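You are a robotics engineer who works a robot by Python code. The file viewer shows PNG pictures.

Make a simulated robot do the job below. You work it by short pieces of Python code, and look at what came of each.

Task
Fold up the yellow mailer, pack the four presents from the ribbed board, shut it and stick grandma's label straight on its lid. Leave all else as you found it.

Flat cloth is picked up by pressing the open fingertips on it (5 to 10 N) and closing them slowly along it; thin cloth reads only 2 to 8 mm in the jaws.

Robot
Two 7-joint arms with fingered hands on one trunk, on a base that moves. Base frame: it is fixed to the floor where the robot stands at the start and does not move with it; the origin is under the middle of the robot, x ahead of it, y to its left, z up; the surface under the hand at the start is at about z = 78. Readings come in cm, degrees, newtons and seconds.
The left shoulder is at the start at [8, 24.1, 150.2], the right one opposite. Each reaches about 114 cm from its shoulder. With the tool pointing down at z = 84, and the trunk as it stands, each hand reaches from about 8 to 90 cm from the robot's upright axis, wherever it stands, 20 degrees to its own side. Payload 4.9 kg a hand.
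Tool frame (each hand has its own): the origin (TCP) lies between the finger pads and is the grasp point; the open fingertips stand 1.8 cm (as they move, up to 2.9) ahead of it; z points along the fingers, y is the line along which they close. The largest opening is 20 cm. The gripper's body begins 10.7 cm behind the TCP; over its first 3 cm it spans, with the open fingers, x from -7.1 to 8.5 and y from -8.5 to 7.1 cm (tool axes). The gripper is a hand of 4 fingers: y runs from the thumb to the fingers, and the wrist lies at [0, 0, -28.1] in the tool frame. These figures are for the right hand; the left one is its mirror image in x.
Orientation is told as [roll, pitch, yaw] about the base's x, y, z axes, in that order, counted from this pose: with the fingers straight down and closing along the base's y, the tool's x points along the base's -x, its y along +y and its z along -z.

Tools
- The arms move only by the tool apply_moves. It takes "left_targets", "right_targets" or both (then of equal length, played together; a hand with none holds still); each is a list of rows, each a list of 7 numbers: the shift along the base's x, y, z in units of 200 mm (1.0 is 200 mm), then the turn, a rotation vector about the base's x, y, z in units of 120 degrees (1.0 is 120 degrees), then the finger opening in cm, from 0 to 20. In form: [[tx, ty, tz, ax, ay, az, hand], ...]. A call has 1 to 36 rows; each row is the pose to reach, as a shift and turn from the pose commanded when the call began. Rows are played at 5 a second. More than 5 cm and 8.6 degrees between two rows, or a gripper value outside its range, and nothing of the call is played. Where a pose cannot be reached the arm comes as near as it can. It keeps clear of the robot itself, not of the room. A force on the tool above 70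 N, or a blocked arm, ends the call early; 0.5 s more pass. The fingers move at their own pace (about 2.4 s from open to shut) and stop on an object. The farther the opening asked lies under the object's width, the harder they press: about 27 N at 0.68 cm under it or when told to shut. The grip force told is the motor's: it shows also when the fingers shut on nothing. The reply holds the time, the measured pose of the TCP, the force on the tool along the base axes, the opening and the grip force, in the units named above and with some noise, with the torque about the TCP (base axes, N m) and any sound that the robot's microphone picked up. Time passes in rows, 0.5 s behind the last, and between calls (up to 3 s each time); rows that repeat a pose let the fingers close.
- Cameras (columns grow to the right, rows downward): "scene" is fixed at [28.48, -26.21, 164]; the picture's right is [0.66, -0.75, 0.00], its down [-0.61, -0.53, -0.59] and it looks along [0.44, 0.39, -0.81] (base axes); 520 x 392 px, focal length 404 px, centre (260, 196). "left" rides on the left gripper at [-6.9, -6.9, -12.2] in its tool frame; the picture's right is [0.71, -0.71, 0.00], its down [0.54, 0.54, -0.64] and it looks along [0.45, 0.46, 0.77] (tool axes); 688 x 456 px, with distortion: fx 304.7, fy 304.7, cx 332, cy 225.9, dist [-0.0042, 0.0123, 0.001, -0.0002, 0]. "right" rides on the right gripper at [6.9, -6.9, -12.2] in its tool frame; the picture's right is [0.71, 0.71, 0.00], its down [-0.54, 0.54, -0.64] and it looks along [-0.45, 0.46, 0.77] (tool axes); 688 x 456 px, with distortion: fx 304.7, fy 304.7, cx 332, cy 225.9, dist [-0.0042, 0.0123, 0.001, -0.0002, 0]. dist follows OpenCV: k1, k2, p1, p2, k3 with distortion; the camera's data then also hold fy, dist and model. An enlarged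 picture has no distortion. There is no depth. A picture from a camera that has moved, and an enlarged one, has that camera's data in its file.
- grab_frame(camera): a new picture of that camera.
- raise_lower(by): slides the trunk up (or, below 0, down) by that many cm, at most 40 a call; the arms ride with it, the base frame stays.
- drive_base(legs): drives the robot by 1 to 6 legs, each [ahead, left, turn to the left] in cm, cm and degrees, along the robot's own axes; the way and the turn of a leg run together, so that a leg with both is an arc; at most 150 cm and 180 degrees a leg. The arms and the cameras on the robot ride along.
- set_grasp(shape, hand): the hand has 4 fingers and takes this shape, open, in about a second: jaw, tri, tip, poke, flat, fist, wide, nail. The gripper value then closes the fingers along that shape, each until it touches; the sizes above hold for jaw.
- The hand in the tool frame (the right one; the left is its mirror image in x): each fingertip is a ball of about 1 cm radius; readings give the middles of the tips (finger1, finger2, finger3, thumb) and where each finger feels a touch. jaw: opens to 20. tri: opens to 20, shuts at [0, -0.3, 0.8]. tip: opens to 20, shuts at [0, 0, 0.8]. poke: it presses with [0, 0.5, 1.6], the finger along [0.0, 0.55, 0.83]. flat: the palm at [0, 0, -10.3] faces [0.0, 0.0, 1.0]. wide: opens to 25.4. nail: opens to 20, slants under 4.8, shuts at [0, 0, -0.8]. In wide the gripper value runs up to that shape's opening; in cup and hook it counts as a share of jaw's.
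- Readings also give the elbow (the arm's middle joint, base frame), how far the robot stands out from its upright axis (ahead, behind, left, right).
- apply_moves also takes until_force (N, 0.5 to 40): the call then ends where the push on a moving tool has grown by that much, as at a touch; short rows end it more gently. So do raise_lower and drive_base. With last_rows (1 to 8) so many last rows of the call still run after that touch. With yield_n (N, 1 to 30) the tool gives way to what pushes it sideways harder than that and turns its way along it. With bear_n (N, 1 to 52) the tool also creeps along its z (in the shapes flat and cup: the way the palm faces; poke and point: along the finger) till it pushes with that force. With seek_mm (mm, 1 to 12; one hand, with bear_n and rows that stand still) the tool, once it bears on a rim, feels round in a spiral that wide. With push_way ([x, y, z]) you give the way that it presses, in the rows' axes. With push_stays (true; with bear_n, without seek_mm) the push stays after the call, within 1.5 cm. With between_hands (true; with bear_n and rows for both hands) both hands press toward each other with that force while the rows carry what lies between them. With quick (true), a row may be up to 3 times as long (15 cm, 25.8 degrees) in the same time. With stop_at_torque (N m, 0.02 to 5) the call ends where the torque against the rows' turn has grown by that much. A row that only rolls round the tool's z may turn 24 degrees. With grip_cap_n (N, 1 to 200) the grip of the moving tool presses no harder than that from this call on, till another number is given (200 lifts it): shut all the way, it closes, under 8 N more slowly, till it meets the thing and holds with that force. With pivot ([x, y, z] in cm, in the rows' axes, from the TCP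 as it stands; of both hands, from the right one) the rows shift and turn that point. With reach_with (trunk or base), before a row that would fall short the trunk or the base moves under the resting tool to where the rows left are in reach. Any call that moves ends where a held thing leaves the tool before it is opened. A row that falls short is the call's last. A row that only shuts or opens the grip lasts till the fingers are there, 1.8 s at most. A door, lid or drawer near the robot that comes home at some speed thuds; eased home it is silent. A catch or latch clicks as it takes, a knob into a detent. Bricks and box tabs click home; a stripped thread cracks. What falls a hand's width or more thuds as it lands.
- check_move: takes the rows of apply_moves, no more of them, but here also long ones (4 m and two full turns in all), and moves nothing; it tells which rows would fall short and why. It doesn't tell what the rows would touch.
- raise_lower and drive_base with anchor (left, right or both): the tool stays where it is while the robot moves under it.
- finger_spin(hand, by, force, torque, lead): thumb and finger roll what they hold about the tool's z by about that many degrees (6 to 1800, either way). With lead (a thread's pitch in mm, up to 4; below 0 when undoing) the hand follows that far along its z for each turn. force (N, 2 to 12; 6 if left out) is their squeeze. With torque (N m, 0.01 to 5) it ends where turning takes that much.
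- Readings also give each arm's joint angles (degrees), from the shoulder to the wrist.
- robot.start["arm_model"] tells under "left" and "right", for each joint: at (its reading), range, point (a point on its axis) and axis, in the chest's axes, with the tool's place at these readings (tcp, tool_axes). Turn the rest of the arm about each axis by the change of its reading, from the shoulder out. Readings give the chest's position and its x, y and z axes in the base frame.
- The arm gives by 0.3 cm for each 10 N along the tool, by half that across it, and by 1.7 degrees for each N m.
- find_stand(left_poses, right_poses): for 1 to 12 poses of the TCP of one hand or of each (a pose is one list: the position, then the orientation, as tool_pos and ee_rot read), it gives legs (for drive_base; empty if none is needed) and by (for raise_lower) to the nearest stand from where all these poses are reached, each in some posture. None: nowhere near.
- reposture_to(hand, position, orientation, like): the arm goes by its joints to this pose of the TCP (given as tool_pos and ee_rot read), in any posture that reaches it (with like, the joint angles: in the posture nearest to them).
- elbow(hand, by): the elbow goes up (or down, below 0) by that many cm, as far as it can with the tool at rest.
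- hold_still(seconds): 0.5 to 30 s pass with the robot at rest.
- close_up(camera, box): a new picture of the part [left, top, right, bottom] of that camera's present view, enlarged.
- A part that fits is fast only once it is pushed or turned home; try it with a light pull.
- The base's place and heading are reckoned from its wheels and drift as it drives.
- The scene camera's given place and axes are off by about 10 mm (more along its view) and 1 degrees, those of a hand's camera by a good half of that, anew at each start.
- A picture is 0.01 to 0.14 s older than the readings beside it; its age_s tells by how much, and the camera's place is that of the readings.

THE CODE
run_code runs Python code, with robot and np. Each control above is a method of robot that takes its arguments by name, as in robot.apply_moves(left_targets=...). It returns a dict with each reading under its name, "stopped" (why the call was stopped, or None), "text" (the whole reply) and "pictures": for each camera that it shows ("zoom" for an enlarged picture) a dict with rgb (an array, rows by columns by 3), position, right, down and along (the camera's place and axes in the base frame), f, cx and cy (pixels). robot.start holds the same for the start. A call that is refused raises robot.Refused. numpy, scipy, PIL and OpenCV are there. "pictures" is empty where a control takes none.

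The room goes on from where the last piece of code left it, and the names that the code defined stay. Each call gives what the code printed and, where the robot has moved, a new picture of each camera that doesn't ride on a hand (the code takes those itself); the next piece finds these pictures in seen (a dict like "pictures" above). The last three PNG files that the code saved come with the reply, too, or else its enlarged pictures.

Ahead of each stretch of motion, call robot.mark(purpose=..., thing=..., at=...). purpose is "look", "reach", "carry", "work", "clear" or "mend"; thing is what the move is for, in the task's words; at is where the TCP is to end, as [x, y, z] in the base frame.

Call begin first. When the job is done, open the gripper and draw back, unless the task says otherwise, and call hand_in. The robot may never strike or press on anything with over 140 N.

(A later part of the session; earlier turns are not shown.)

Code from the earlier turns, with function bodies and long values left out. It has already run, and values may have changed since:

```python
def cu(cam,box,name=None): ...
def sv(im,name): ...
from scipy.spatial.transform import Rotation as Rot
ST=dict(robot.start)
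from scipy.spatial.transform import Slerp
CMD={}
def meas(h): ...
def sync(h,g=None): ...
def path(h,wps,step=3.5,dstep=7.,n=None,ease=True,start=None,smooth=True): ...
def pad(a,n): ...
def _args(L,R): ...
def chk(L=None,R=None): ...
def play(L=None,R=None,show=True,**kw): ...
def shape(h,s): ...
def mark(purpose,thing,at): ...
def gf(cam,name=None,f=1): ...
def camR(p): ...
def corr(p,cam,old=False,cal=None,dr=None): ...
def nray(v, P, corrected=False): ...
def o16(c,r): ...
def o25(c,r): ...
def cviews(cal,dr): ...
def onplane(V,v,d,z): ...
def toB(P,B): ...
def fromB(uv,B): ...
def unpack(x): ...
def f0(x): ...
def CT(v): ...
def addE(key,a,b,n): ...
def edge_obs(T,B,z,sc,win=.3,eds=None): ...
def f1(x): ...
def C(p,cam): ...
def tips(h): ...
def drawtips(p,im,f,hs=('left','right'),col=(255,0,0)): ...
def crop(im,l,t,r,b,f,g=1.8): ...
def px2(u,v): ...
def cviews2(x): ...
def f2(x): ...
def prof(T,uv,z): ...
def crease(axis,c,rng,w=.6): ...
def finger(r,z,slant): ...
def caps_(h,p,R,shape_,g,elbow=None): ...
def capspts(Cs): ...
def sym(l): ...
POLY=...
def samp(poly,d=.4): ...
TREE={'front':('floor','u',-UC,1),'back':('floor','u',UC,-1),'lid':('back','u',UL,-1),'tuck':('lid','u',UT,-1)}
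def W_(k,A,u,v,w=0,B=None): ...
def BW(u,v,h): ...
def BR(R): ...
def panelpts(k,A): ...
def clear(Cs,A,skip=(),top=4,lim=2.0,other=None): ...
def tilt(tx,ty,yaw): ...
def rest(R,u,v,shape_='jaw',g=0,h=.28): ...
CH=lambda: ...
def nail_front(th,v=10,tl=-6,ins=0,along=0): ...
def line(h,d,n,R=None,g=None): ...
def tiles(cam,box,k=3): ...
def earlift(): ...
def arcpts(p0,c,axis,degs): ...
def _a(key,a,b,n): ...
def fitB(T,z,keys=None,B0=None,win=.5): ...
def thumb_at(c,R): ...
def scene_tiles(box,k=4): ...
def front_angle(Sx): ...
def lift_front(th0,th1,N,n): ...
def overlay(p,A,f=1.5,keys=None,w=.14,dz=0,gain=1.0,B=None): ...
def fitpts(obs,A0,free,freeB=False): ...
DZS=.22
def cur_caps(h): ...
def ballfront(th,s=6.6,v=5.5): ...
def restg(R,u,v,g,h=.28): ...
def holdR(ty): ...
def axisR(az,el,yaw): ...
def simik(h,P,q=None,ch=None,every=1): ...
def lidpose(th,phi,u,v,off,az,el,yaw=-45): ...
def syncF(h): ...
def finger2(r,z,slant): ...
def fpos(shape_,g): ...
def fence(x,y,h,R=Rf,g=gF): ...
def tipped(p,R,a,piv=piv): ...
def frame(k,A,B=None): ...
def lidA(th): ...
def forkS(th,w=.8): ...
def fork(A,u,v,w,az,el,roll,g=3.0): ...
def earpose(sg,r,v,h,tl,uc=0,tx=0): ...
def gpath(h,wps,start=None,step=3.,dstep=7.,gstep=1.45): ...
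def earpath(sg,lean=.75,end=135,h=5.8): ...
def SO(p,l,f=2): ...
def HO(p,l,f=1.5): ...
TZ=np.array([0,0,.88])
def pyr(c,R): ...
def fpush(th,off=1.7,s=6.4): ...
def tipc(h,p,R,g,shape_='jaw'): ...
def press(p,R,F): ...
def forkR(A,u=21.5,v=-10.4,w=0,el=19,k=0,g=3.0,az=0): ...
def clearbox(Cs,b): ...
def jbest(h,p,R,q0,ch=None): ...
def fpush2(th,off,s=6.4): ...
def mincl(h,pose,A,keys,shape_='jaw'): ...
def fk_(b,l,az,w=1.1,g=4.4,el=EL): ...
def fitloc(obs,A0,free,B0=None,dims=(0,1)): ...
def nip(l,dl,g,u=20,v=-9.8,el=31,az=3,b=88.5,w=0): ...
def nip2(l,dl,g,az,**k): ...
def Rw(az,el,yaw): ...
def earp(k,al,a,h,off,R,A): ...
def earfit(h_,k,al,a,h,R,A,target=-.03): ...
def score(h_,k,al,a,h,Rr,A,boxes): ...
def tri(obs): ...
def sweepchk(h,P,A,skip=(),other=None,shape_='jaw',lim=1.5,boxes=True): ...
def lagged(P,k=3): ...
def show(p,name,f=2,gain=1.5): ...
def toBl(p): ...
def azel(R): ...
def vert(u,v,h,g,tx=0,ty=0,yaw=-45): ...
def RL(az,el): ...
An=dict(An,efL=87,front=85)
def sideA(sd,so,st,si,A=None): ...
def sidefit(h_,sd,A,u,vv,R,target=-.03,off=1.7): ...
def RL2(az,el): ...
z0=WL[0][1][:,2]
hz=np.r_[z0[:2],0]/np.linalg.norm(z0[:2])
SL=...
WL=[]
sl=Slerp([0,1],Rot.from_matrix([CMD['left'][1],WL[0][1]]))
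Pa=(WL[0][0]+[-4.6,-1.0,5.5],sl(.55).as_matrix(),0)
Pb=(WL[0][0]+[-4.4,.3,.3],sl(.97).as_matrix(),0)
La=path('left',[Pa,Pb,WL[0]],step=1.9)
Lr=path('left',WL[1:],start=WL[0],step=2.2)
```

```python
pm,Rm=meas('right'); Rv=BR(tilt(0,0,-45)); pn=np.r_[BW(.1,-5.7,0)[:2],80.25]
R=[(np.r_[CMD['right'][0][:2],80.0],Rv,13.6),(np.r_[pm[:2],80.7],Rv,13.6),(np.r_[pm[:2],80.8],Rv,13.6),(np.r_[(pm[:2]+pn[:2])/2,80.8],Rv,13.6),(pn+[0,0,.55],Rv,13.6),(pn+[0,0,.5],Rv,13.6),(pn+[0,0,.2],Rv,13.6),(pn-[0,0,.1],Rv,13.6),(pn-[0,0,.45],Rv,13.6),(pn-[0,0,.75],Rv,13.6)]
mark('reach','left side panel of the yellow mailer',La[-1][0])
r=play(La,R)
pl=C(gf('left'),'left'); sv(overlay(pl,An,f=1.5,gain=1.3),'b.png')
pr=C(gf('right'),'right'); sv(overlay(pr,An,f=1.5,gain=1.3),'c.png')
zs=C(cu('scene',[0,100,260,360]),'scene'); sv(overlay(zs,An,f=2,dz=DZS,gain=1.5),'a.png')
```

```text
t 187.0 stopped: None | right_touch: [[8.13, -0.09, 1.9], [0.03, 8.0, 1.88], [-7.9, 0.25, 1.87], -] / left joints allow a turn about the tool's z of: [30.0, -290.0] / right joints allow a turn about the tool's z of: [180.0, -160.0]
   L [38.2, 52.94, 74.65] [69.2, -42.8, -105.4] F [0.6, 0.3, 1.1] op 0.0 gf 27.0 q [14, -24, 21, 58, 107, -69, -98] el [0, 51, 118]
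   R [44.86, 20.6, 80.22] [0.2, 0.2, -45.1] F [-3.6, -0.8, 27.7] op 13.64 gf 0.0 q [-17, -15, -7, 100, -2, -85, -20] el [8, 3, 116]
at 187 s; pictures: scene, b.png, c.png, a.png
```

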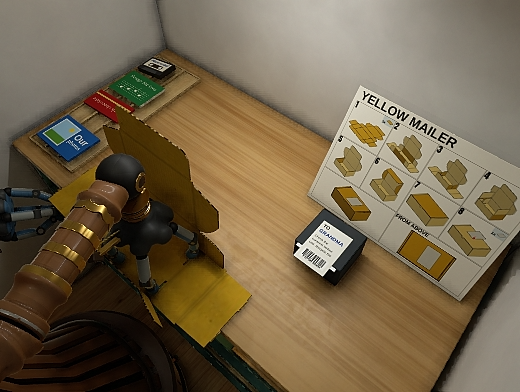

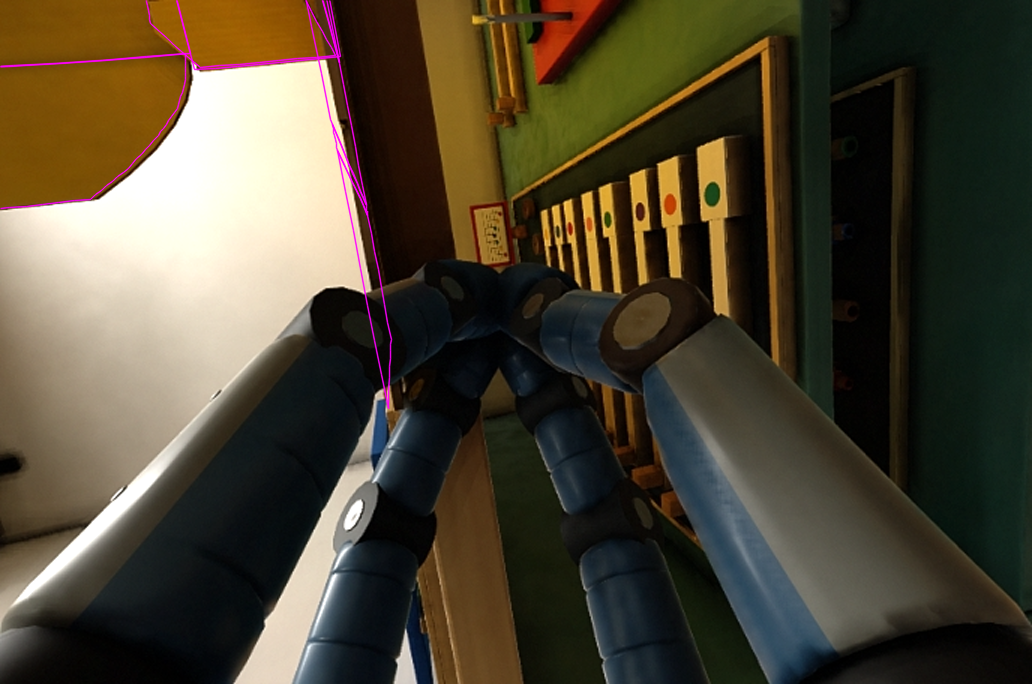

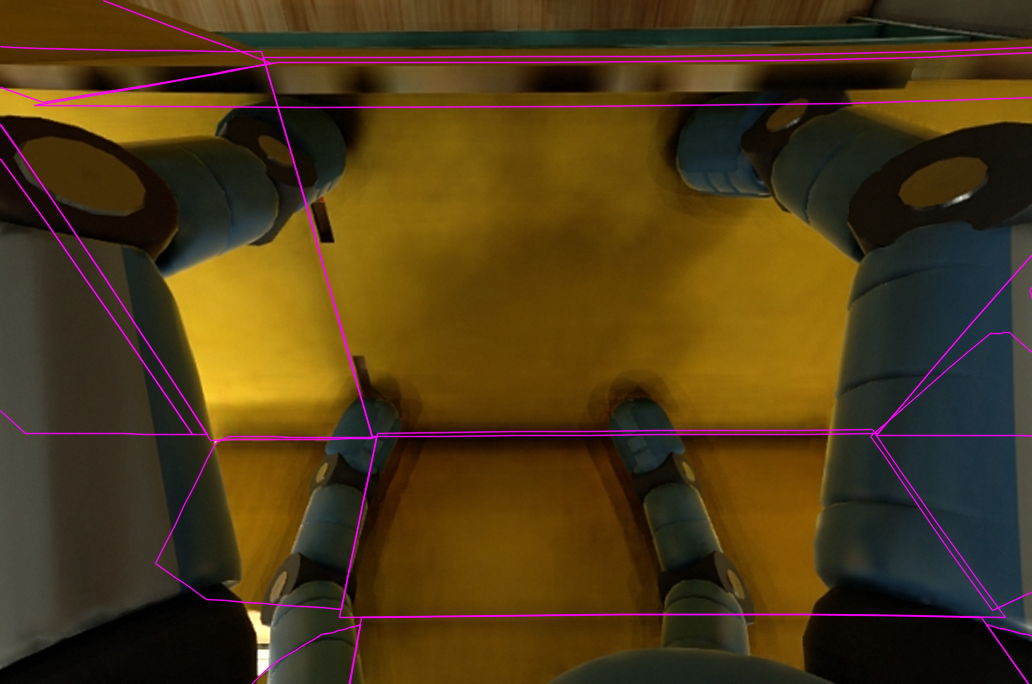

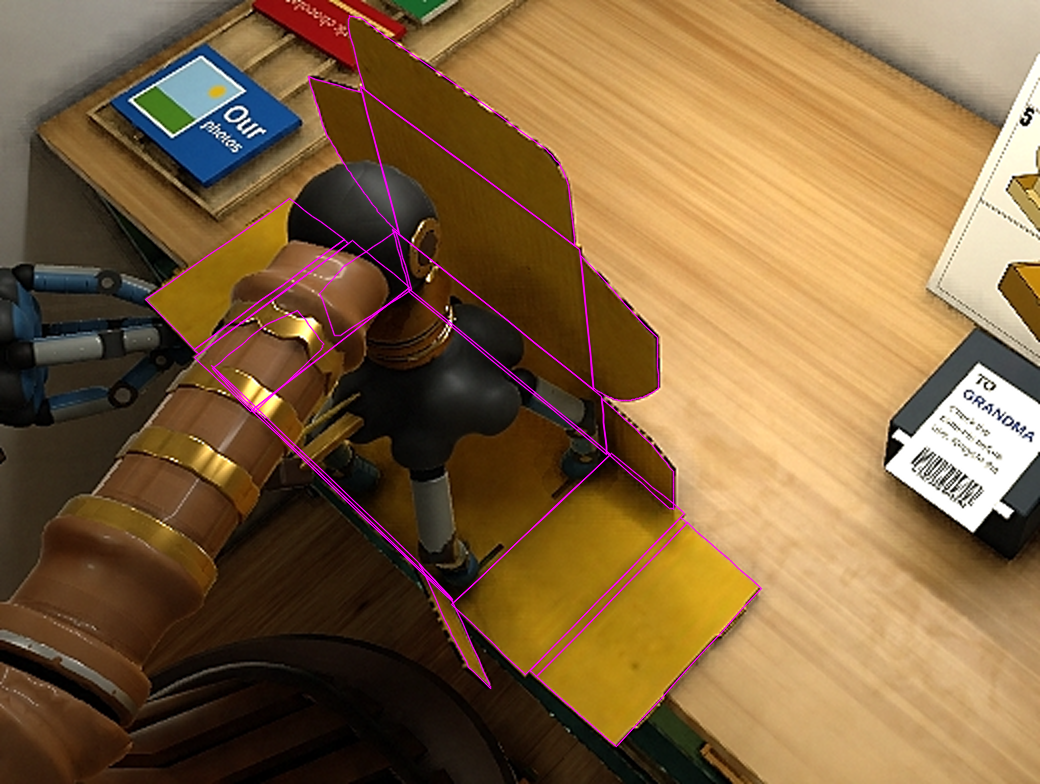

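```python
Lr=path('left',WL[1:],step=2.0); print(len(Lr)); c=chk(Lr,None)
if 'every row is in reach' in c['text']:
    mark('work','left side wall of the yellow mailer',Lr[-1][0])
    r=play(Lr,None)
    A_=sideA('L',89,8,8)
    pl=C(gf('left'),'left'); sv(overlay(pl,A_,f=1.5,gain=1.3),'b.png')
    pr=C(gf('right'),'right'); sv(overlay(pr,A_,f=1.5,gain=1.3),'c.png')
    zs=C(cu('scene',[0,100,260,360]),'scene'); sv(overlay(zs,A_,f=2,dz=DZS,gain=1.5),'a.png')
```

```text
17
check: every row is in reach
left fingertips at the last pose, as now bent (base frame): [[44.5, 38.0, 92.7], [45.8, 38.0, 92.7], [45.7, 38.9, 91.7], [44.4, 39.0, 91.8]]
t 190.9 stopped: None | right_touch: [[8.04, -0.04, 1.9], [0.07, 7.94, 2.05], [-7.98, 0.16, 2.08], -] / left joints allow a turn about the tool's z of: [130.0, -220.0]
   L [45.11, 39.18, 93.18] [37.8, -31.7, -144.3] F [1.0, 1.7, 0.4] op 0.0 gf 27.1 q [-23, -22, 23, 108, 56, -87, -45] el [4, 60, 117]
   R [44.94, 20.52, 80.22] [0.2, -0.2, -45.6] F [-6.0, 0.7, 29.2] op 13.68 gf 0.0 q [-17, -15, -8, 100, -2, -85, -20] el [8, 3, 116]
at 191 s; pictures: scene, b.png, c.png, a.png
```

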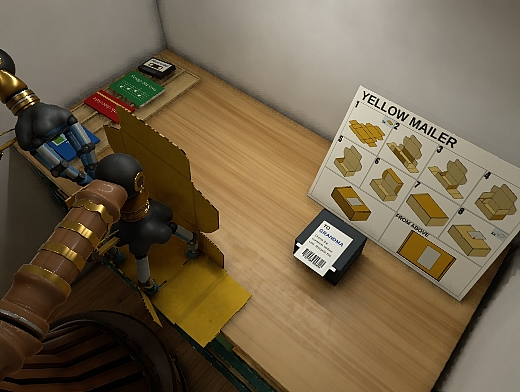

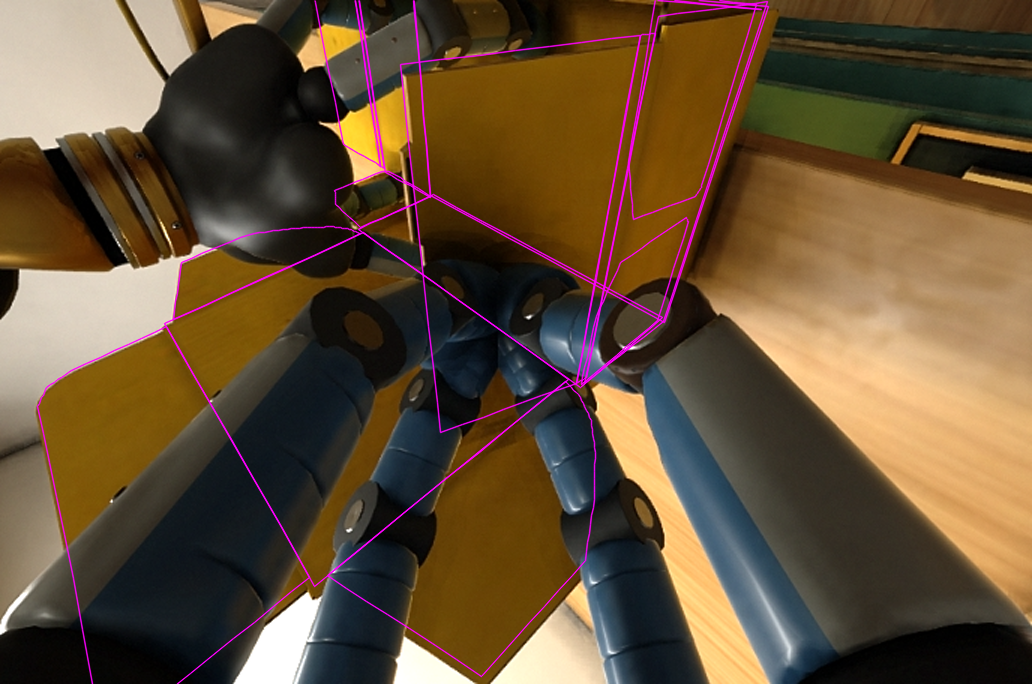

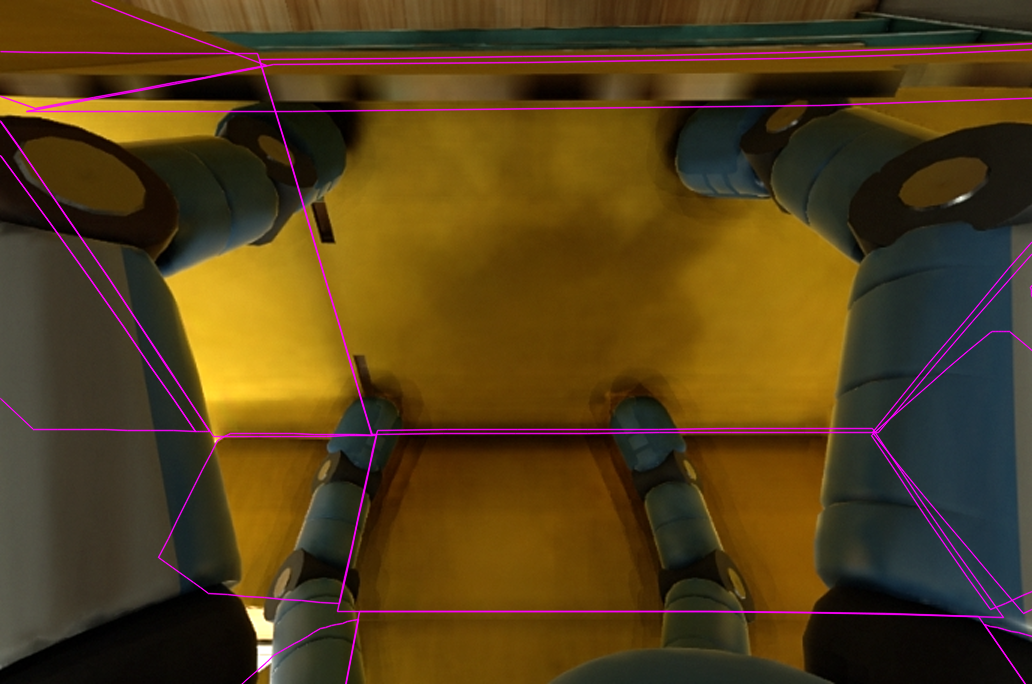

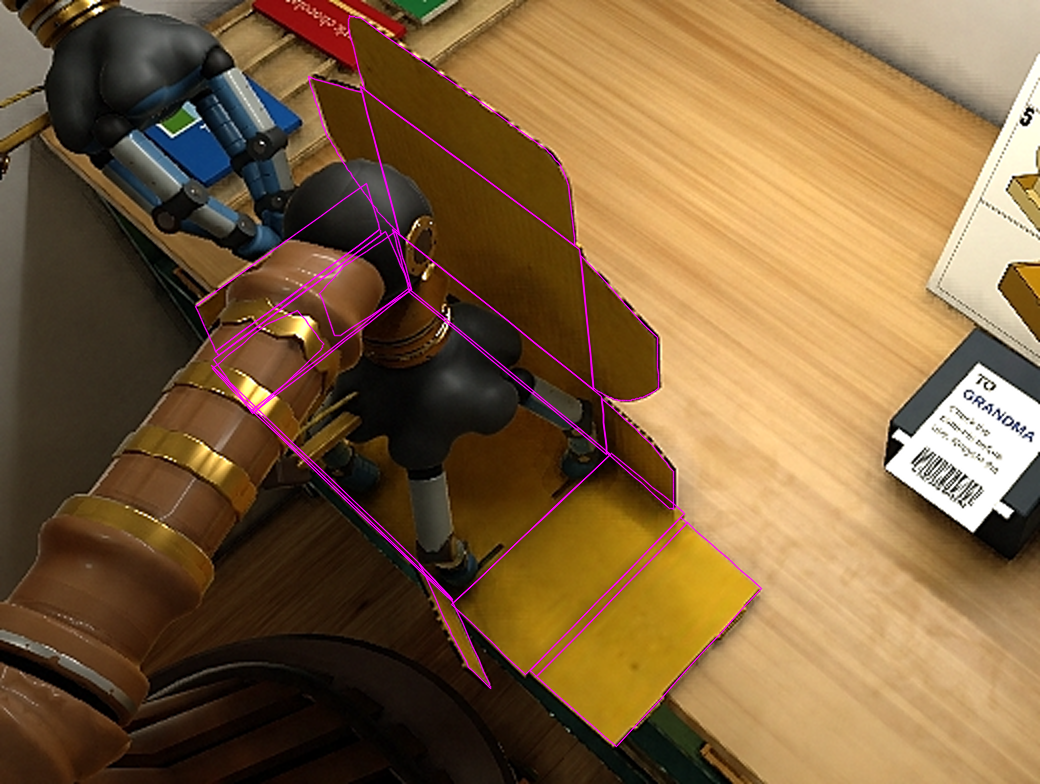

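```python
def rollpose(sd,phi,d,O=None,s=None,tl=None,u=0.,so=90,offI=1.06):
    sg=1 if sd=='L' else -1; A_=sideA(sd,so,phi/2,phi/2)
    I=toBl(W_('si'+sd,A_,u,sg*(20.82+d),-offI)); I=np.array([abs(I[1]),I[2]])
    if O is None: O=I+s*np.array([np.cos(np.radians(tl)),-np.sin(np.radians(tl))])
    O=np.array(O,float); s=np.linalg.norm(O-I); tl=np.degrees(np.arctan2(I[1]-O[1],O[0]-I[0])); g=max(0,2*(s/2**.5-1))
    R=BR(tilt(0,sg*tl,-135 if sd=='L' else -45)); m=(I+O)/2
    return (BW(u,sg*m[0],m[1])-R[:,2]*fpos('jaw',g)[0][3][1],R,g),A_,I.round(2),O.round(2),round(tl)
hold=[(meas('right')[0],meas('right')[1],13.6)]
ST_=[(35,5.3,None,2.3,44),(55,5.0,None,4.7,33),(75,4.7,None,7.1,22),(95,4.6,(13.7,6.8)),(120,4.6,(13.4,5.2)),(150,4.6,(13.37,3.8)),(168,4.6,(13.35,3.4)),(180,4.7,(13.35,3.3))]
WR=[]
for a in ST_:
    s,A_,I,O,tl=rollpose('L',*a); WR.append(s); Cs=caps_('left',s[0],s[1],'jaw',s[2])
    print(a[0],I,O,tl,round(s[2],1),clear(Cs,dict(A_,ebL=90,efL=90),top=5,lim=1.5,skip=('siL','ebL','efL'),other=caps_('right',*hold[0][:2],'jaw',13.6)),'| R',clear(caps_('right',*hold[0][:2],'jaw',13.6),A_,skip=[k for k in POLY if k!='siL']+['table'],top=1,lim=3))
def lead(P,k=2): return [(p,Rr,P[min(i+k,len(P)-1)][2]) for i,(p,Rr,g) in enumerate(P)]
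L=lead(path('left',WR[:3],n=10,ease=False),1); o=simik('left',L+path('left',WR[3:],start=WR[2]),every=4); c=chk(L+path('left',WR[3:],start=WR[2]),None)
```

```text
35 [ 9.91 13.61] [11.57 12.01] 44 1.3 [] | R []
55 [ 8.49 12.35] [12.43  9.79] 33 4.6 [(0.1, 'd2', 'stL'), (0.1, 'd3', 'stL'), (0.6, 'd2', 'soL'), (0.6, 'd3', 'soL')] | R []
75 [ 7.61 10.79] [14.19  8.13] 22 8.0 [(0.7, 'd2', 'soL'), (0.7, 'd2', 'stL'), (0.7, 'd3', 'soL'), (0.7, 'd3', 'stL'), (5.4, 'd0', 'other:p0')] | R [(2.8, 'p0', 'siL')]
95 [7.11 9.12] [13.7  6.8] 19 7.9 [(0.2, 'd2', 'soL'), (0.2, 'd3', 'soL'), (0.7, 'd2', 'stL'), (0.7, 'd3', 'stL'), (4.7, 'd0', 'other:p0')] | R [(1.9, 'p0', 'siL')]
120 [7.19 6.97] [13.4  5.2] 16 7.1 [(-0.1, 'd2', 'soL'), (-0.1, 'd3', 'soL'), (1.2, 'd2', 'stL'), (1.2, 'd3', 'stL'), (1.4, 'm2', 'soL')] | R []
150 [8.42 4.73] [13.37  3.8 ] 11 5.1 [(-0.1, 'd2', 'soL'), (-0.1, 'd3', 'soL'), (1.2, 'm2', 'soL'), (1.2, 'm3', 'soL'), (4.3, 'p0', 'other:p0')] | R []
168 [9.62 3.8 ] [13.35  3.4 ] 6 3.3 [(-0.1, 'd2', 'soL'), (-0.1, 'd3', 'soL'), (1.1, 'm2', 'soL'), (1.1, 'm3', 'soL'), (1.5, 'd0', 'soL')] | R []
180 [10.55  3.31] [13.35  3.3 ] 0 2.0 [(-0.1, 'd2', 'soL'), (-0.1, 'd3', 'soL'), (0.6, 'd0', 'soL'), (0.6, 'd1', 'soL'), (0.9, 'm2', 'soL')] | R []
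   0 [45.  37.9 91.9] [-24 -21  22 107  53 -86 -44] 0.0 [  4.  59. 117.]
   4 [45.1 37.1 90.1] [-27 -21  18 110  41 -85 -37] 0.0 [  4.  60. 117.]
   8 [45.1 37.3 88.7] [-29 -20  15 111  29 -85 -30] 0.0 [  5.  60. 117.]
   12 [45.1 37.4 82.9] [-34 -17  10 104  11 -84 -21] 0.0 [  7.  59. 116.]
   14 [45.  38.2 82.2] [-36 -15   7 102   2 -88 -16] 0.0 [  9.  58. 116.]
check: every row is in reach
left fingertips at the last pose, as now bent (base frame): [[44.5, 37.4, 81.3], [45.8, 37.3, 81.3], [45.7, 38.7, 81.3], [44.5, 38.7, 81.4]]
at 191 s; pictures: scene
```

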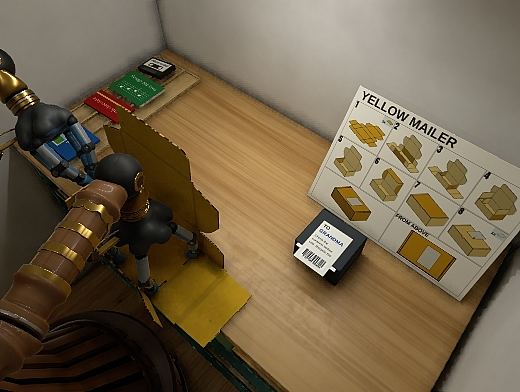

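```python
mark('work','left inner wall of the yellow mailer',L[-1][0])
r=play(L,None)
A_=sideA('L',90,37.5,37.5)
pl=C(gf('left'),'left'); sv(overlay(pl,A_,f=1.5,gain=1.3),'b.png')
zs=C(cu('scene',[40,140,180,250]),'scene'); sv(overlay(zs,A_,f=2,dz=DZS,gain=1.5),'a.png')
zl=C(cu('left',[250,0,500,180]),'left'); sv(overlay(zl,A_,f=1.5,gain=1.5),'c.png')
```

```text
t 193.4 stopped: None | left_touch: [[-5.98, -0.59, 1.75], [0.63, 6.08, 1.85], -, -] / right_touch: [[8.0, -0.22, 1.95], [-0.01, 7.99, 1.88], [-8.01, 0.18, 1.91], -] / left joints allow a turn about the tool's z of: [180.0, -210.0]
   L [45.2, 37.33, 88.71] [16.0, -15.5, -137.1] F [0.4, 2.0, 2.0] op 8.93 gf 0.1 q [-30, -19, 14, 112, 26, -86, -28] el [6, 60, 117]
   R [44.9, 20.51, 80.19] [0.2, 0.0, -45.5] F [-7.0, 1.0, 29.2] op 13.7 gf 0.1 q [-17, -15, -8, 100, -2, -85, -20] el [8, 3, 116]
at 194 s; pictures: scene, b.png, a.png, c.png
```

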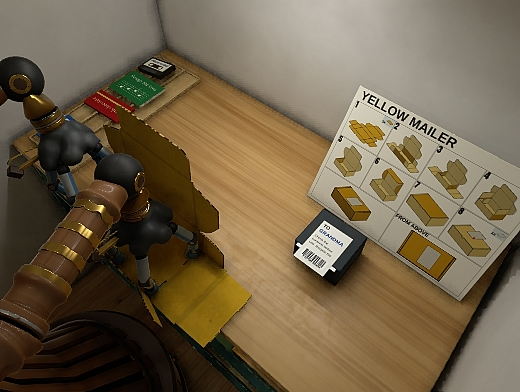

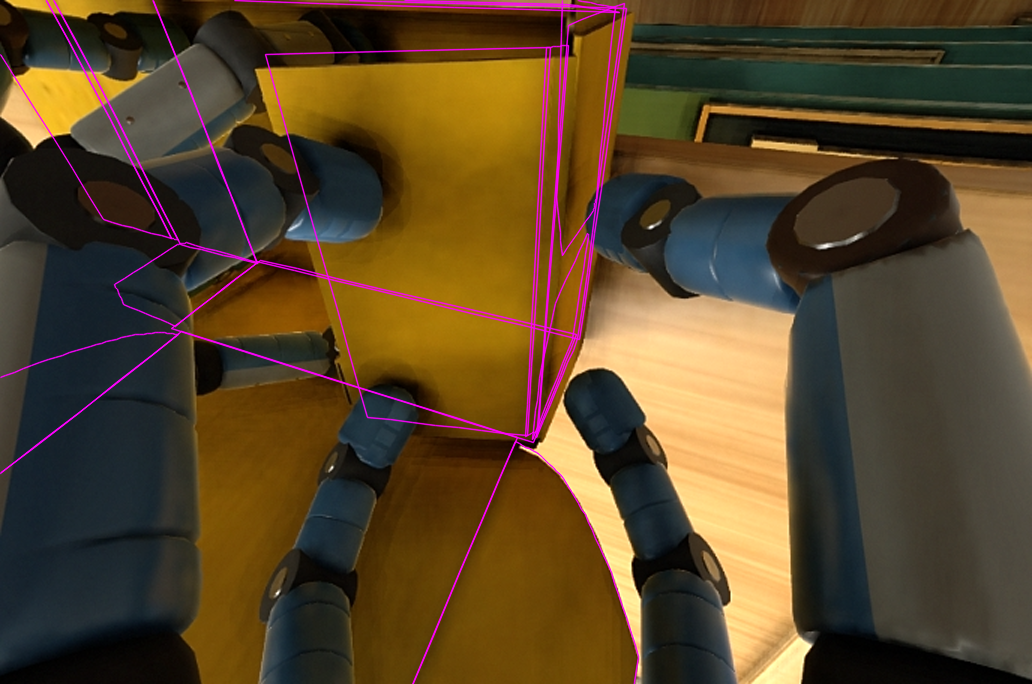

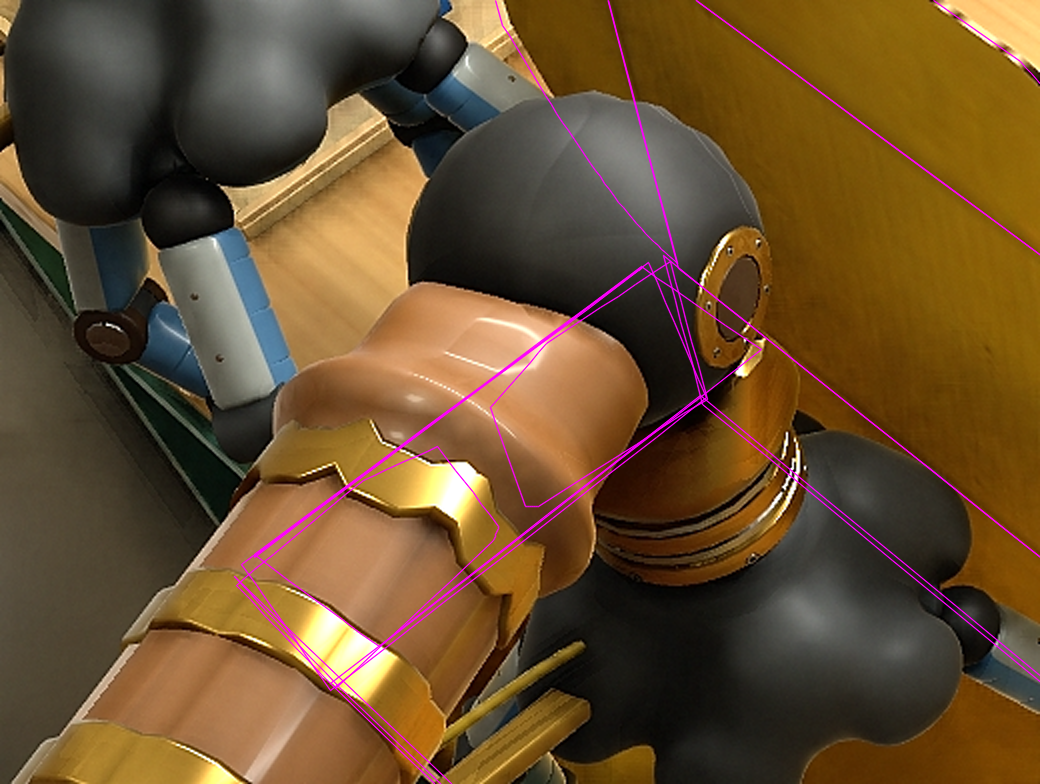

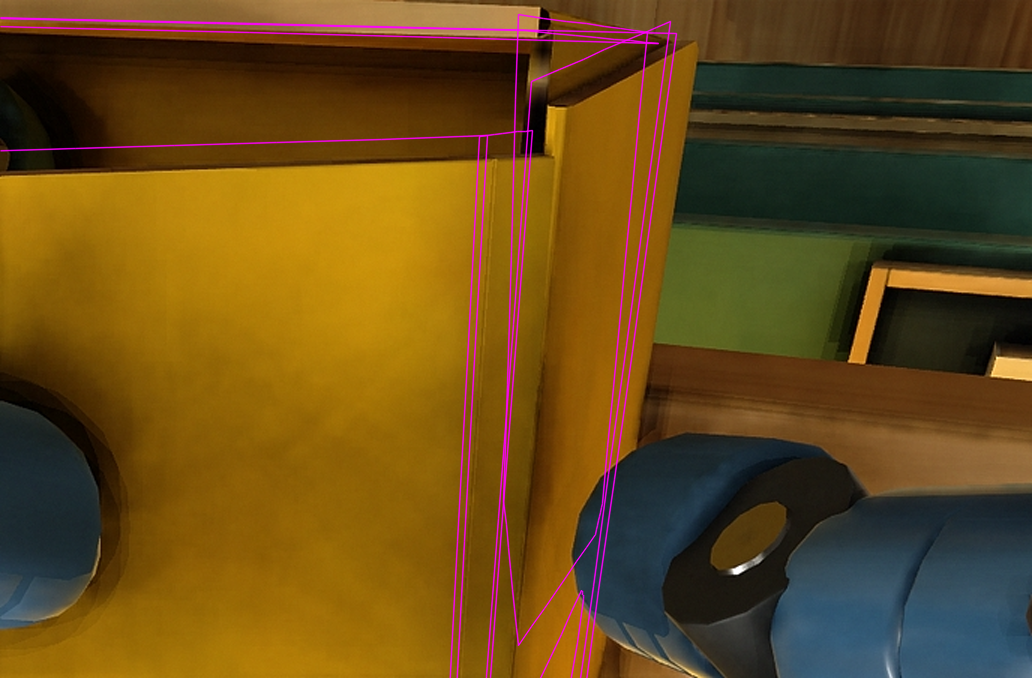

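```python
L=path('left',WR[3:5],n=7,ease=False)
r=play(L,None)
A_=sideA('L',90,60,60)
pl=C(gf('left'),'left'); sv(overlay(pl,A_,f=1.5,gain=1.3),'b.png')
zl=C(cu('left',[200,0,480,220]),'left'); show(zl,'c.png',1.5,1.6)
pr=C(gf('right'),'right'); sv(overlay(pr,A_,f=1.5,gain=1.3),'a.png')
print(ST['left_fingertips'])
```

```text
t 195.7 stopped: None | left_touch: [[-3.21, -0.51, 1.48], [0.36, 3.25, 1.47], [3.46, 0.41, 0.83], [-0.49, -3.75, 0.85]] / right_touch: [[8.06, -0.17, 1.85], [0.06, 7.98, 2.03], [-8.05, 0.13, 1.91], -] / left joints allow a turn about the tool's z of: [180.0, -210.0]
   L [45.17, 36.61, 85.35] [11.2, -11.0, -136.0] F [0.6, 4.7, 5.9] op 7.21 gf 0.1 q [-32, -18, 11, 108, 18, -84, -24] el [7, 59, 116]
   R [44.9, 20.52, 80.19] [0.2, 0.0, -45.5] F [-6.5, 0.6, 28.2] op 13.71 gf 0.1 q [-17, -15, -8, 100, -2, -85, -20] el [8, 3, 116]
[[-3.47, 0.12, 0.31], [-0.09, 3.54, 0.4], [3.95, -0.2, 0.48], [-0.16, -4.22, 0.6]]
at 196 s; pictures: scene, b.png, c.png, a.png
```

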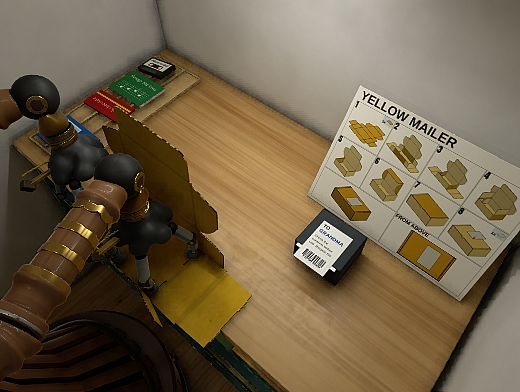

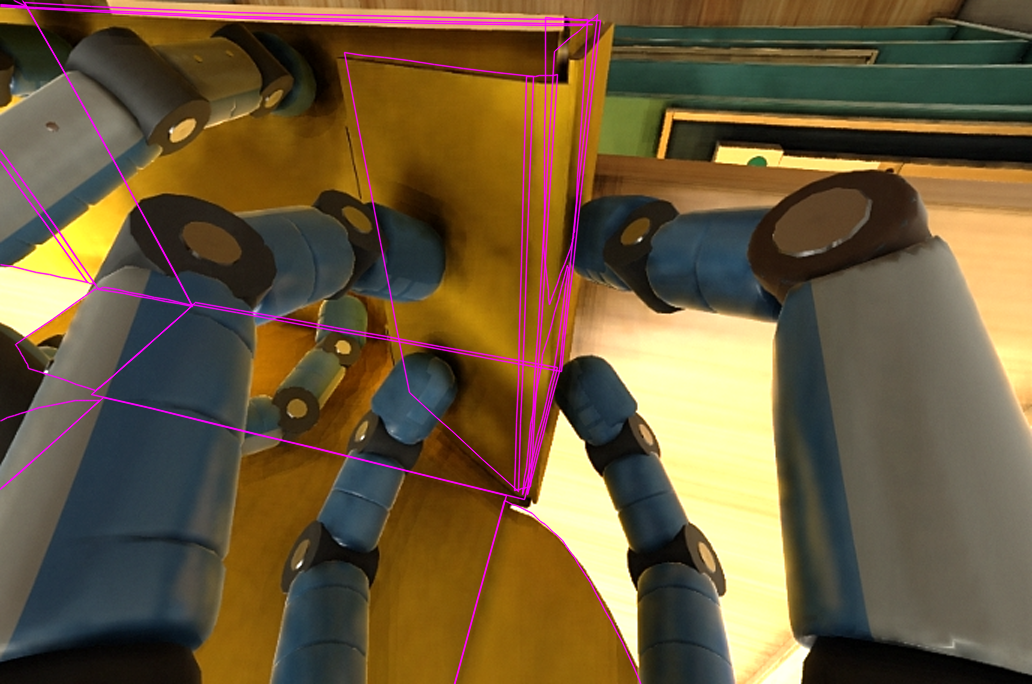

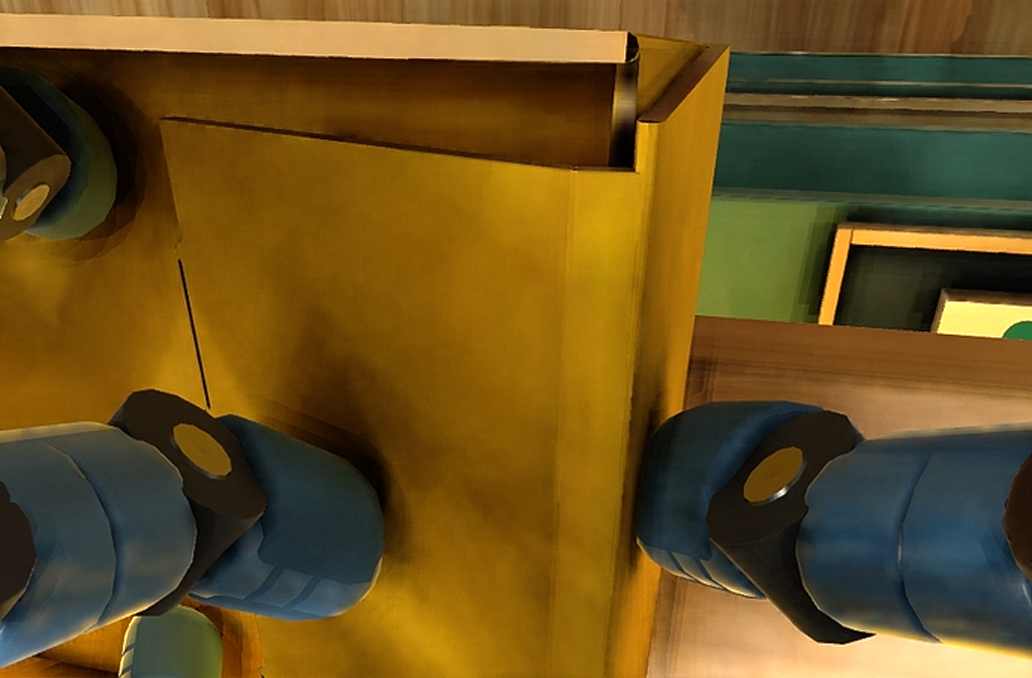

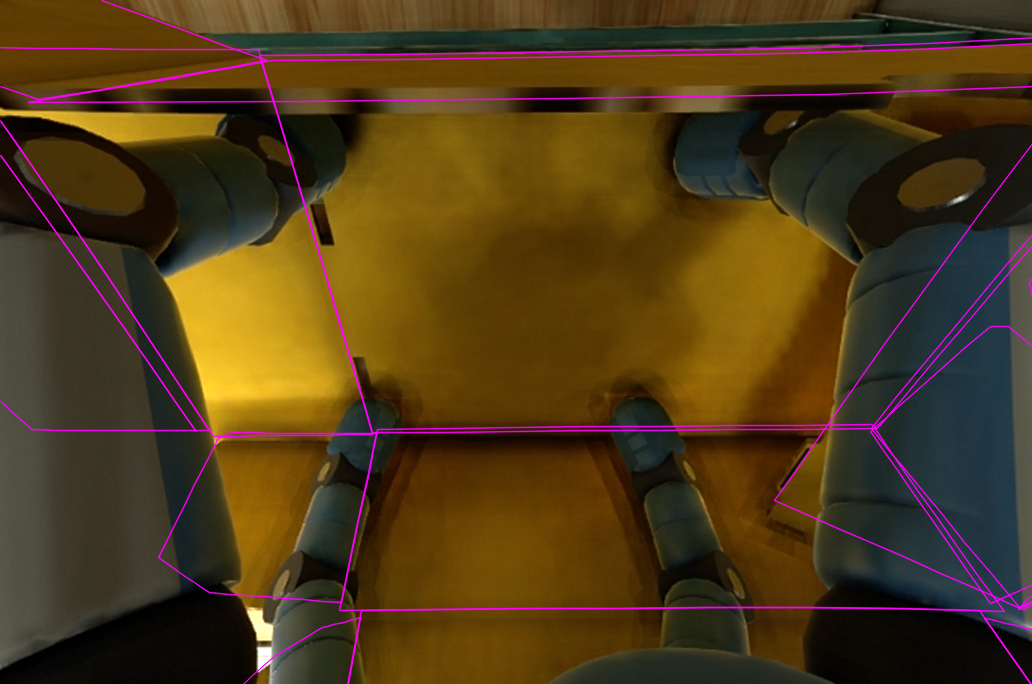

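```python
Wf=(WR[7][0]+[0,.12,0],WR[7][1],1.2)
L=path('left',[WR[5],(WR[6][0]+[0,.08,0],WR[6][1],WR[6][2]),Wf],n=11,ease=False); L+=[L[-1]]*2
r=play(L,None); print(r['text'][-900:])
A_=sideA('L',90,90,90)
pl=C(gf('left'),'left'); sv(overlay(pl,A_,f=1.5,gain=1.3),'b.png')
zl=C(cu('left',[200,0,480,220]),'left'); show(zl,'c.png',1.5,1.6)
pr=C(gf('right'),'right'); sv(overlay(pr,A_,f=1.5,gain=1.3),'a.png')
print(ST['left_fingertips'])
```

```text
t 198.8 stopped: None | left_mean force: [-0.18, -5.97, 14.73] / left_touch: [[-1.0, 0.22, 0.55], [-0.29, 1.01, 0.6], [1.39, 0.09, 0.05], [-0.5, -1.82, 0.04]] / right_mean force: [-5.02, 1.07, 27.62] / right_touch: [[8.08, -0.09, 1.87], [0.1, 8.05, 1.84], [-7.99, 0.18, 1.95], -] / left joints allow a turn about the tool's z of: [180.0, -200.0]
   L [45.21, 37.76, 82.88] [0.4, -0.1, -135.2] F [0.6, -5.8, 13.0] op 5.01 gf 27.4 q [-36, -14, 6, 103, 2, -88, -16] el [9, 58, 116]
   R [44.88, 20.56, 80.14] [0.0, -0.1, -45.6] F [-3.7, 1.4, 27.6] op 13.69 gf 0.1 q [-17, -15, -8, 100, -2, -85, -20] el [8, 3, 116]
.5, 6.5, 103.1, 2.0, -88.4, -16.5]
left_elbow: [9.29, 57.86, 115.91]
right_tool_pos: [44.88, 20.56, 80.14]
right_ee_rot: [0.0, -0.1, -45.6]
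right_ft_force: [-3.7, 1.4, 27.6]
right_mean force: [-5.02, 1.07, 27.62]
right_moment: [0.17, 0.0, -0.22]
right_opening: 13.69
right_grasp_force: 0.1
right_shape: jaw
right_fingertips: [[7.81, -0.02, 0.82], [0.01, 7.85, 0.77], [-7.81, 0.02, 0.76], [-0.03, -7.79, 0.81]]
right_touch: [[8.08, -0.09, 1.87], [0.1, 8.05, 1.84], [-7.99, 0.18, 1.95], -]
right_joint angles: [-16.7, -14.6, -7.6, 99.6, -2.0, -85.1, -19.7]
right_elbow: [8.21, 3.4, 116.1]
left joints allow a turn about the tool's z of: [180.0, -200.0]
trunk travel left (down, up): [-62.0, 22.0]
robot x, y, heading: [6.97, 28.93, 0.7]
stands out: [46.6, 30.0, 36.1, 33.9]
chest position: [6.81, 28.91, 160.25]
chest axes: [[0.9999, 0.0103, 0.0007], [-0.0103, 0.9999, 0.0001], [-0.0007, -0.0001, 1.0]]
[[-1.55, 0.52, -0.25], [-0.52, 1.59, -0.24], [1.96, -0.36, 0.0], [0.0, -2.31, 0.05]]
at 199 s; pictures: scene, b.png, c.png, a.png
```

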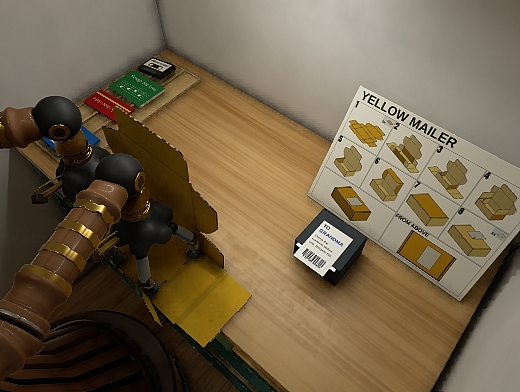

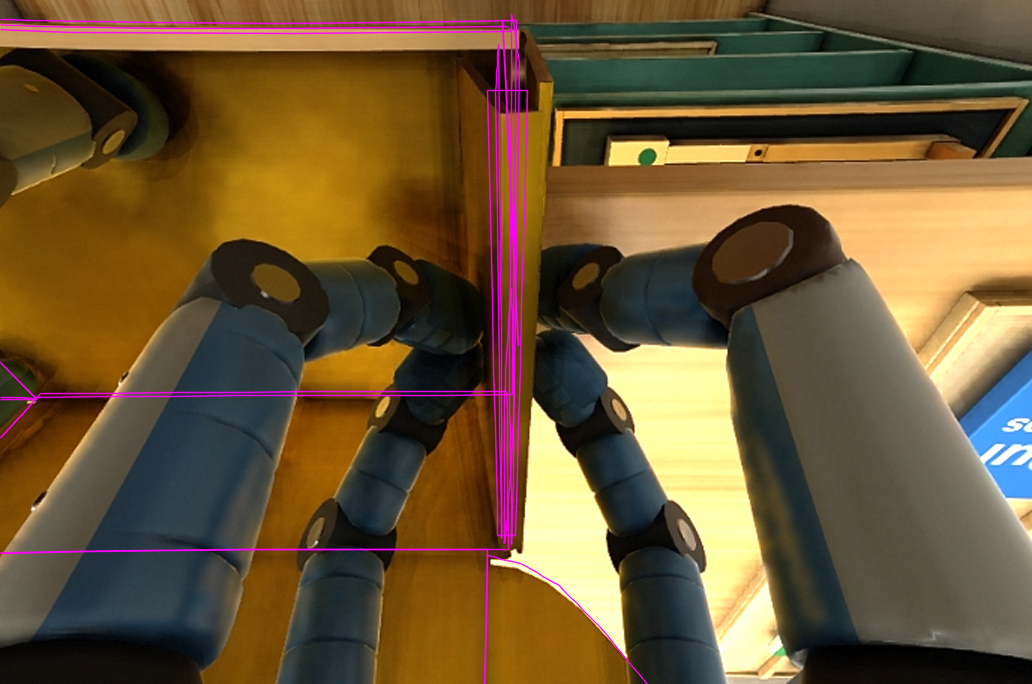

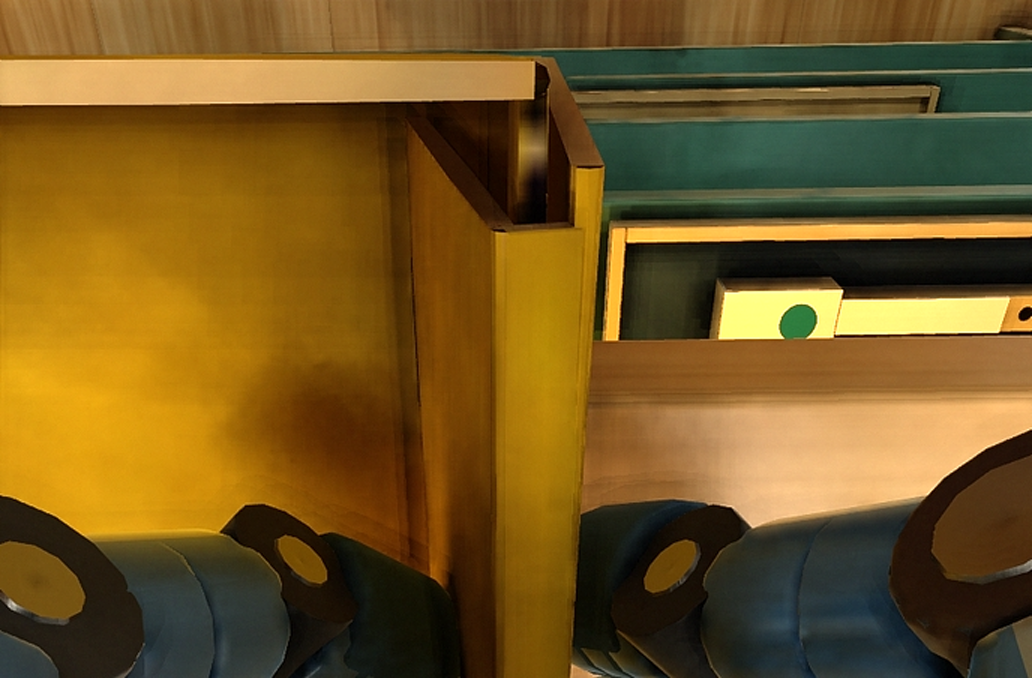

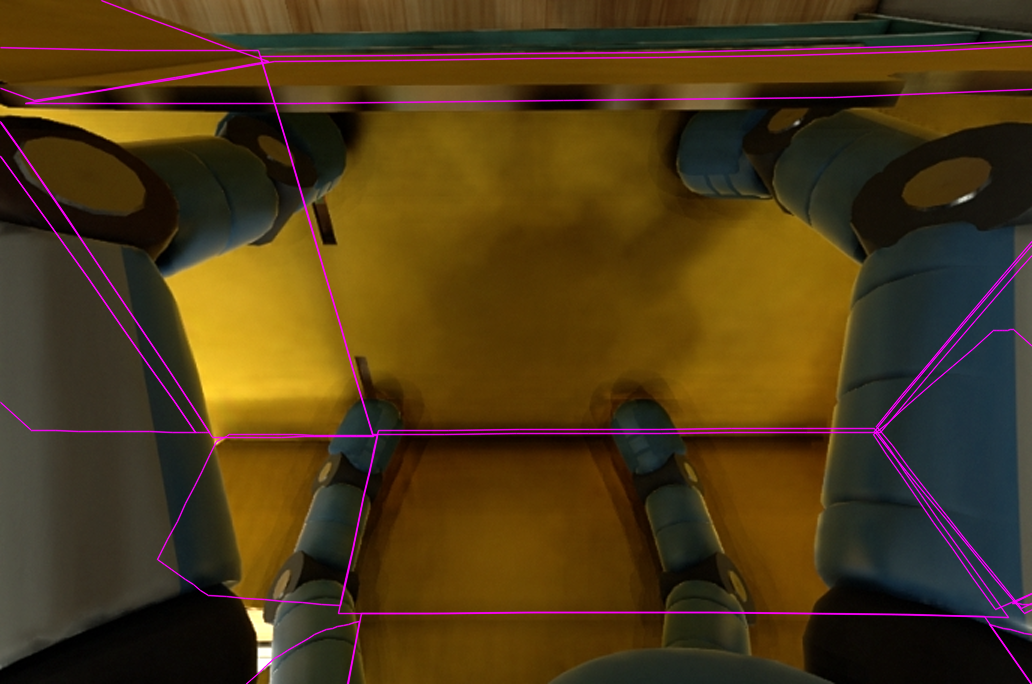

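```python
ob2=HO(zl,[((409,120),'siL',(-7.35,28.42,-.14)),((493,231),'siL',(-7.62,20.82,-.14)),((553,58),'soL',(-8.05,12.29,-.14)),((603,167),'soL',(-8.05,20.14,-.14)),((536,100),'front',(-15.7,12.02,.14))])
fitloc(ob2,sideA('L',88,85,85),['soL','stL','siL','front'])
p0,R0,g0=CMD['left']
L=[(p0+[0,0,.25*k],R0,0) for k in (1,2,3)]+[(p0+[0,0,.8],R0,0)]*3
r=play(L,None); print([l for l in r['text'].split('\n') if 'sound' in l.lower() or 'click' in l.lower()],ST['left_fingertips'])
zl=C(cu('left',[200,0,480,220]),'left'); show(zl,'c.png',1.5,1.6)
```

```text
{'soL': np.float64(89.2), 'stL': np.float64(75.7), 'siL': np.float64(95.9), 'front': np.float64(84.6)} [0.31 0.19] res 0.04
t 200.1 stopped: None | left_mean force: [1.65, -2.34, 0.61] / left_touch: [[-0.89, 0.16, 0.17], [-0.15, 0.78, 0.17], [0.92, 0.14, 0.11], [-0.55, -1.24, -0.03]] / right_mean force: [-5.28, 1.04, 28.24] / right_touch: [[8.11, 0.13, 1.91], [0.08, 7.95, 1.94], [-8.05, 0.12, 1.94], -] / left joints allow a turn about the tool's z of: [180.0, -200.0]
   L [45.22, 38.12, 82.78] [0.2, 0.1, -135.1] F [1.9, -2.7, 1.1] op 4.28 gf 27.1 q [-36, -15, 6, 104, 2, -89, -16] el [9, 58, 116]
   R [45.1, 20.54, 80.2] [0.3, 0.0, -45.7] F [-5.5, 1.3, 26.9] op 13.69 gf 0.0 q [-17, -15, -8, 100, -2, -85, -20] el [8, 3, 116]
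[] [[-1.29, 0.25, -0.01], [-0.23, 1.3, -0.16], [1.5, -0.26, -0.1], [-0.05, -1.83, 0.05]]
at 200 s; pictures: scene, c.png
```

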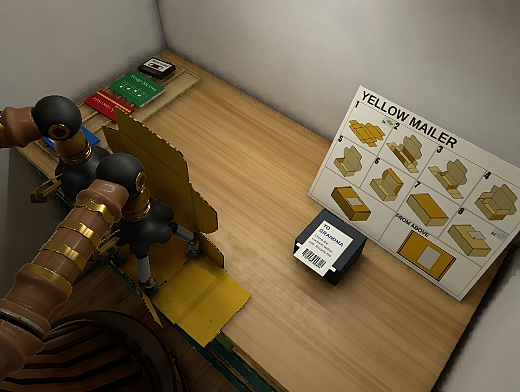

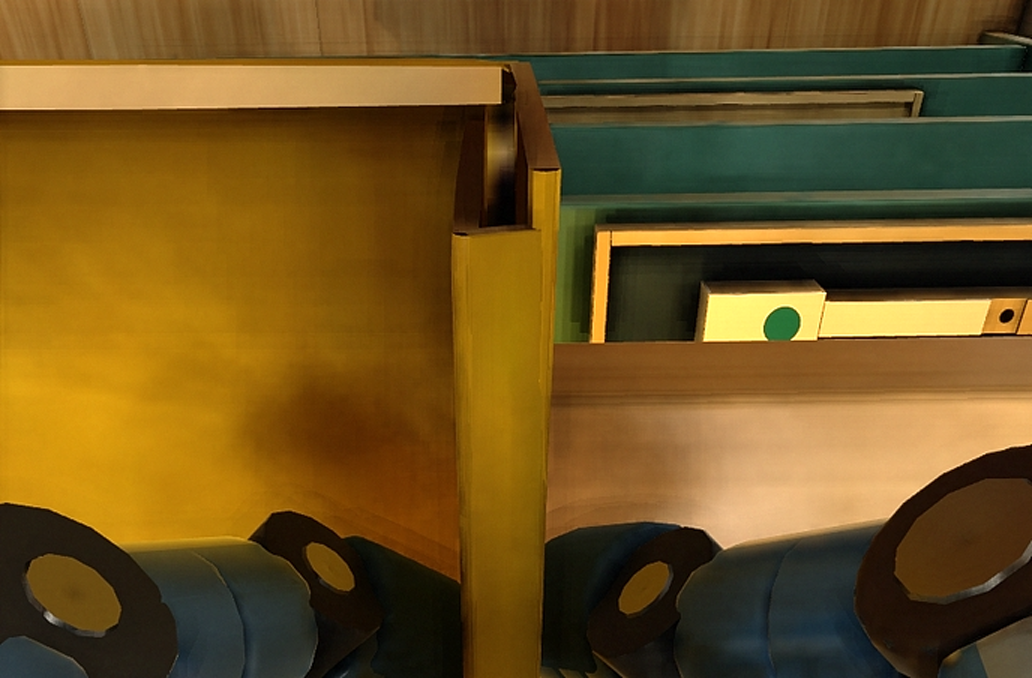

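```python
print([k for k in r.keys()])
print(r['text'][:400])
zl2=C(cu('left',[300,10,380,100]),'left'); show(zl2,'a.png',1.5,2.0)
zr=C(cu('right',[480,150,688,340]),'right'); show(zr,'b.png',1.5,2.0)
```

```text
['stopped', 'text', 'clock', 'left_tool_pos', 'left_ee_rot', 'left_ft_force', 'left_mean force', 'left_moment', 'left_opening', 'left_grasp_force', 'left_shape', 'left_fingertips', 'left_touch', 'left_joint angles', 'left_elbow', 'right_tool_pos', 'right_ee_rot', 'right_ft_force', 'right_mean force', 'right_moment', 'right_opening', 'right_grasp_force', 'right_shape', 'right_fingertips', 'right_touch', 'right_joint angles', 'right_elbow', "left joints allow a turn about the tool's z of", 'trunk travel left (down, up)', 'robot x, y, heading', 'stands out', 'chest position', 'chest axes', 'pictures']
clock: 200.1
left_tool_pos: [45.22, 38.12, 82.78]
left_ee_rot: [0.2, 0.1, -135.1]
left_ft_force: [1.9, -2.7, 1.1]
left_mean force: [1.65, -2.34, 0.61]
left_moment: [-0.04, -0.02, -0.03]
left_opening: 4.28
left_grasp_force: 27.1
left_shape: jaw
left_fingertips: [[-1.29, 0.25, -0.01], [-0.23, 1.3, -0.16], [1.5, -0.26, -0.1], [-0.05, -1.83, 0.05]]
left_touch: [[-0.89, 0.16, 0.17], [-0.15, 0.78, 0.17]
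at 200 s; pictures: a.png, b.png
```

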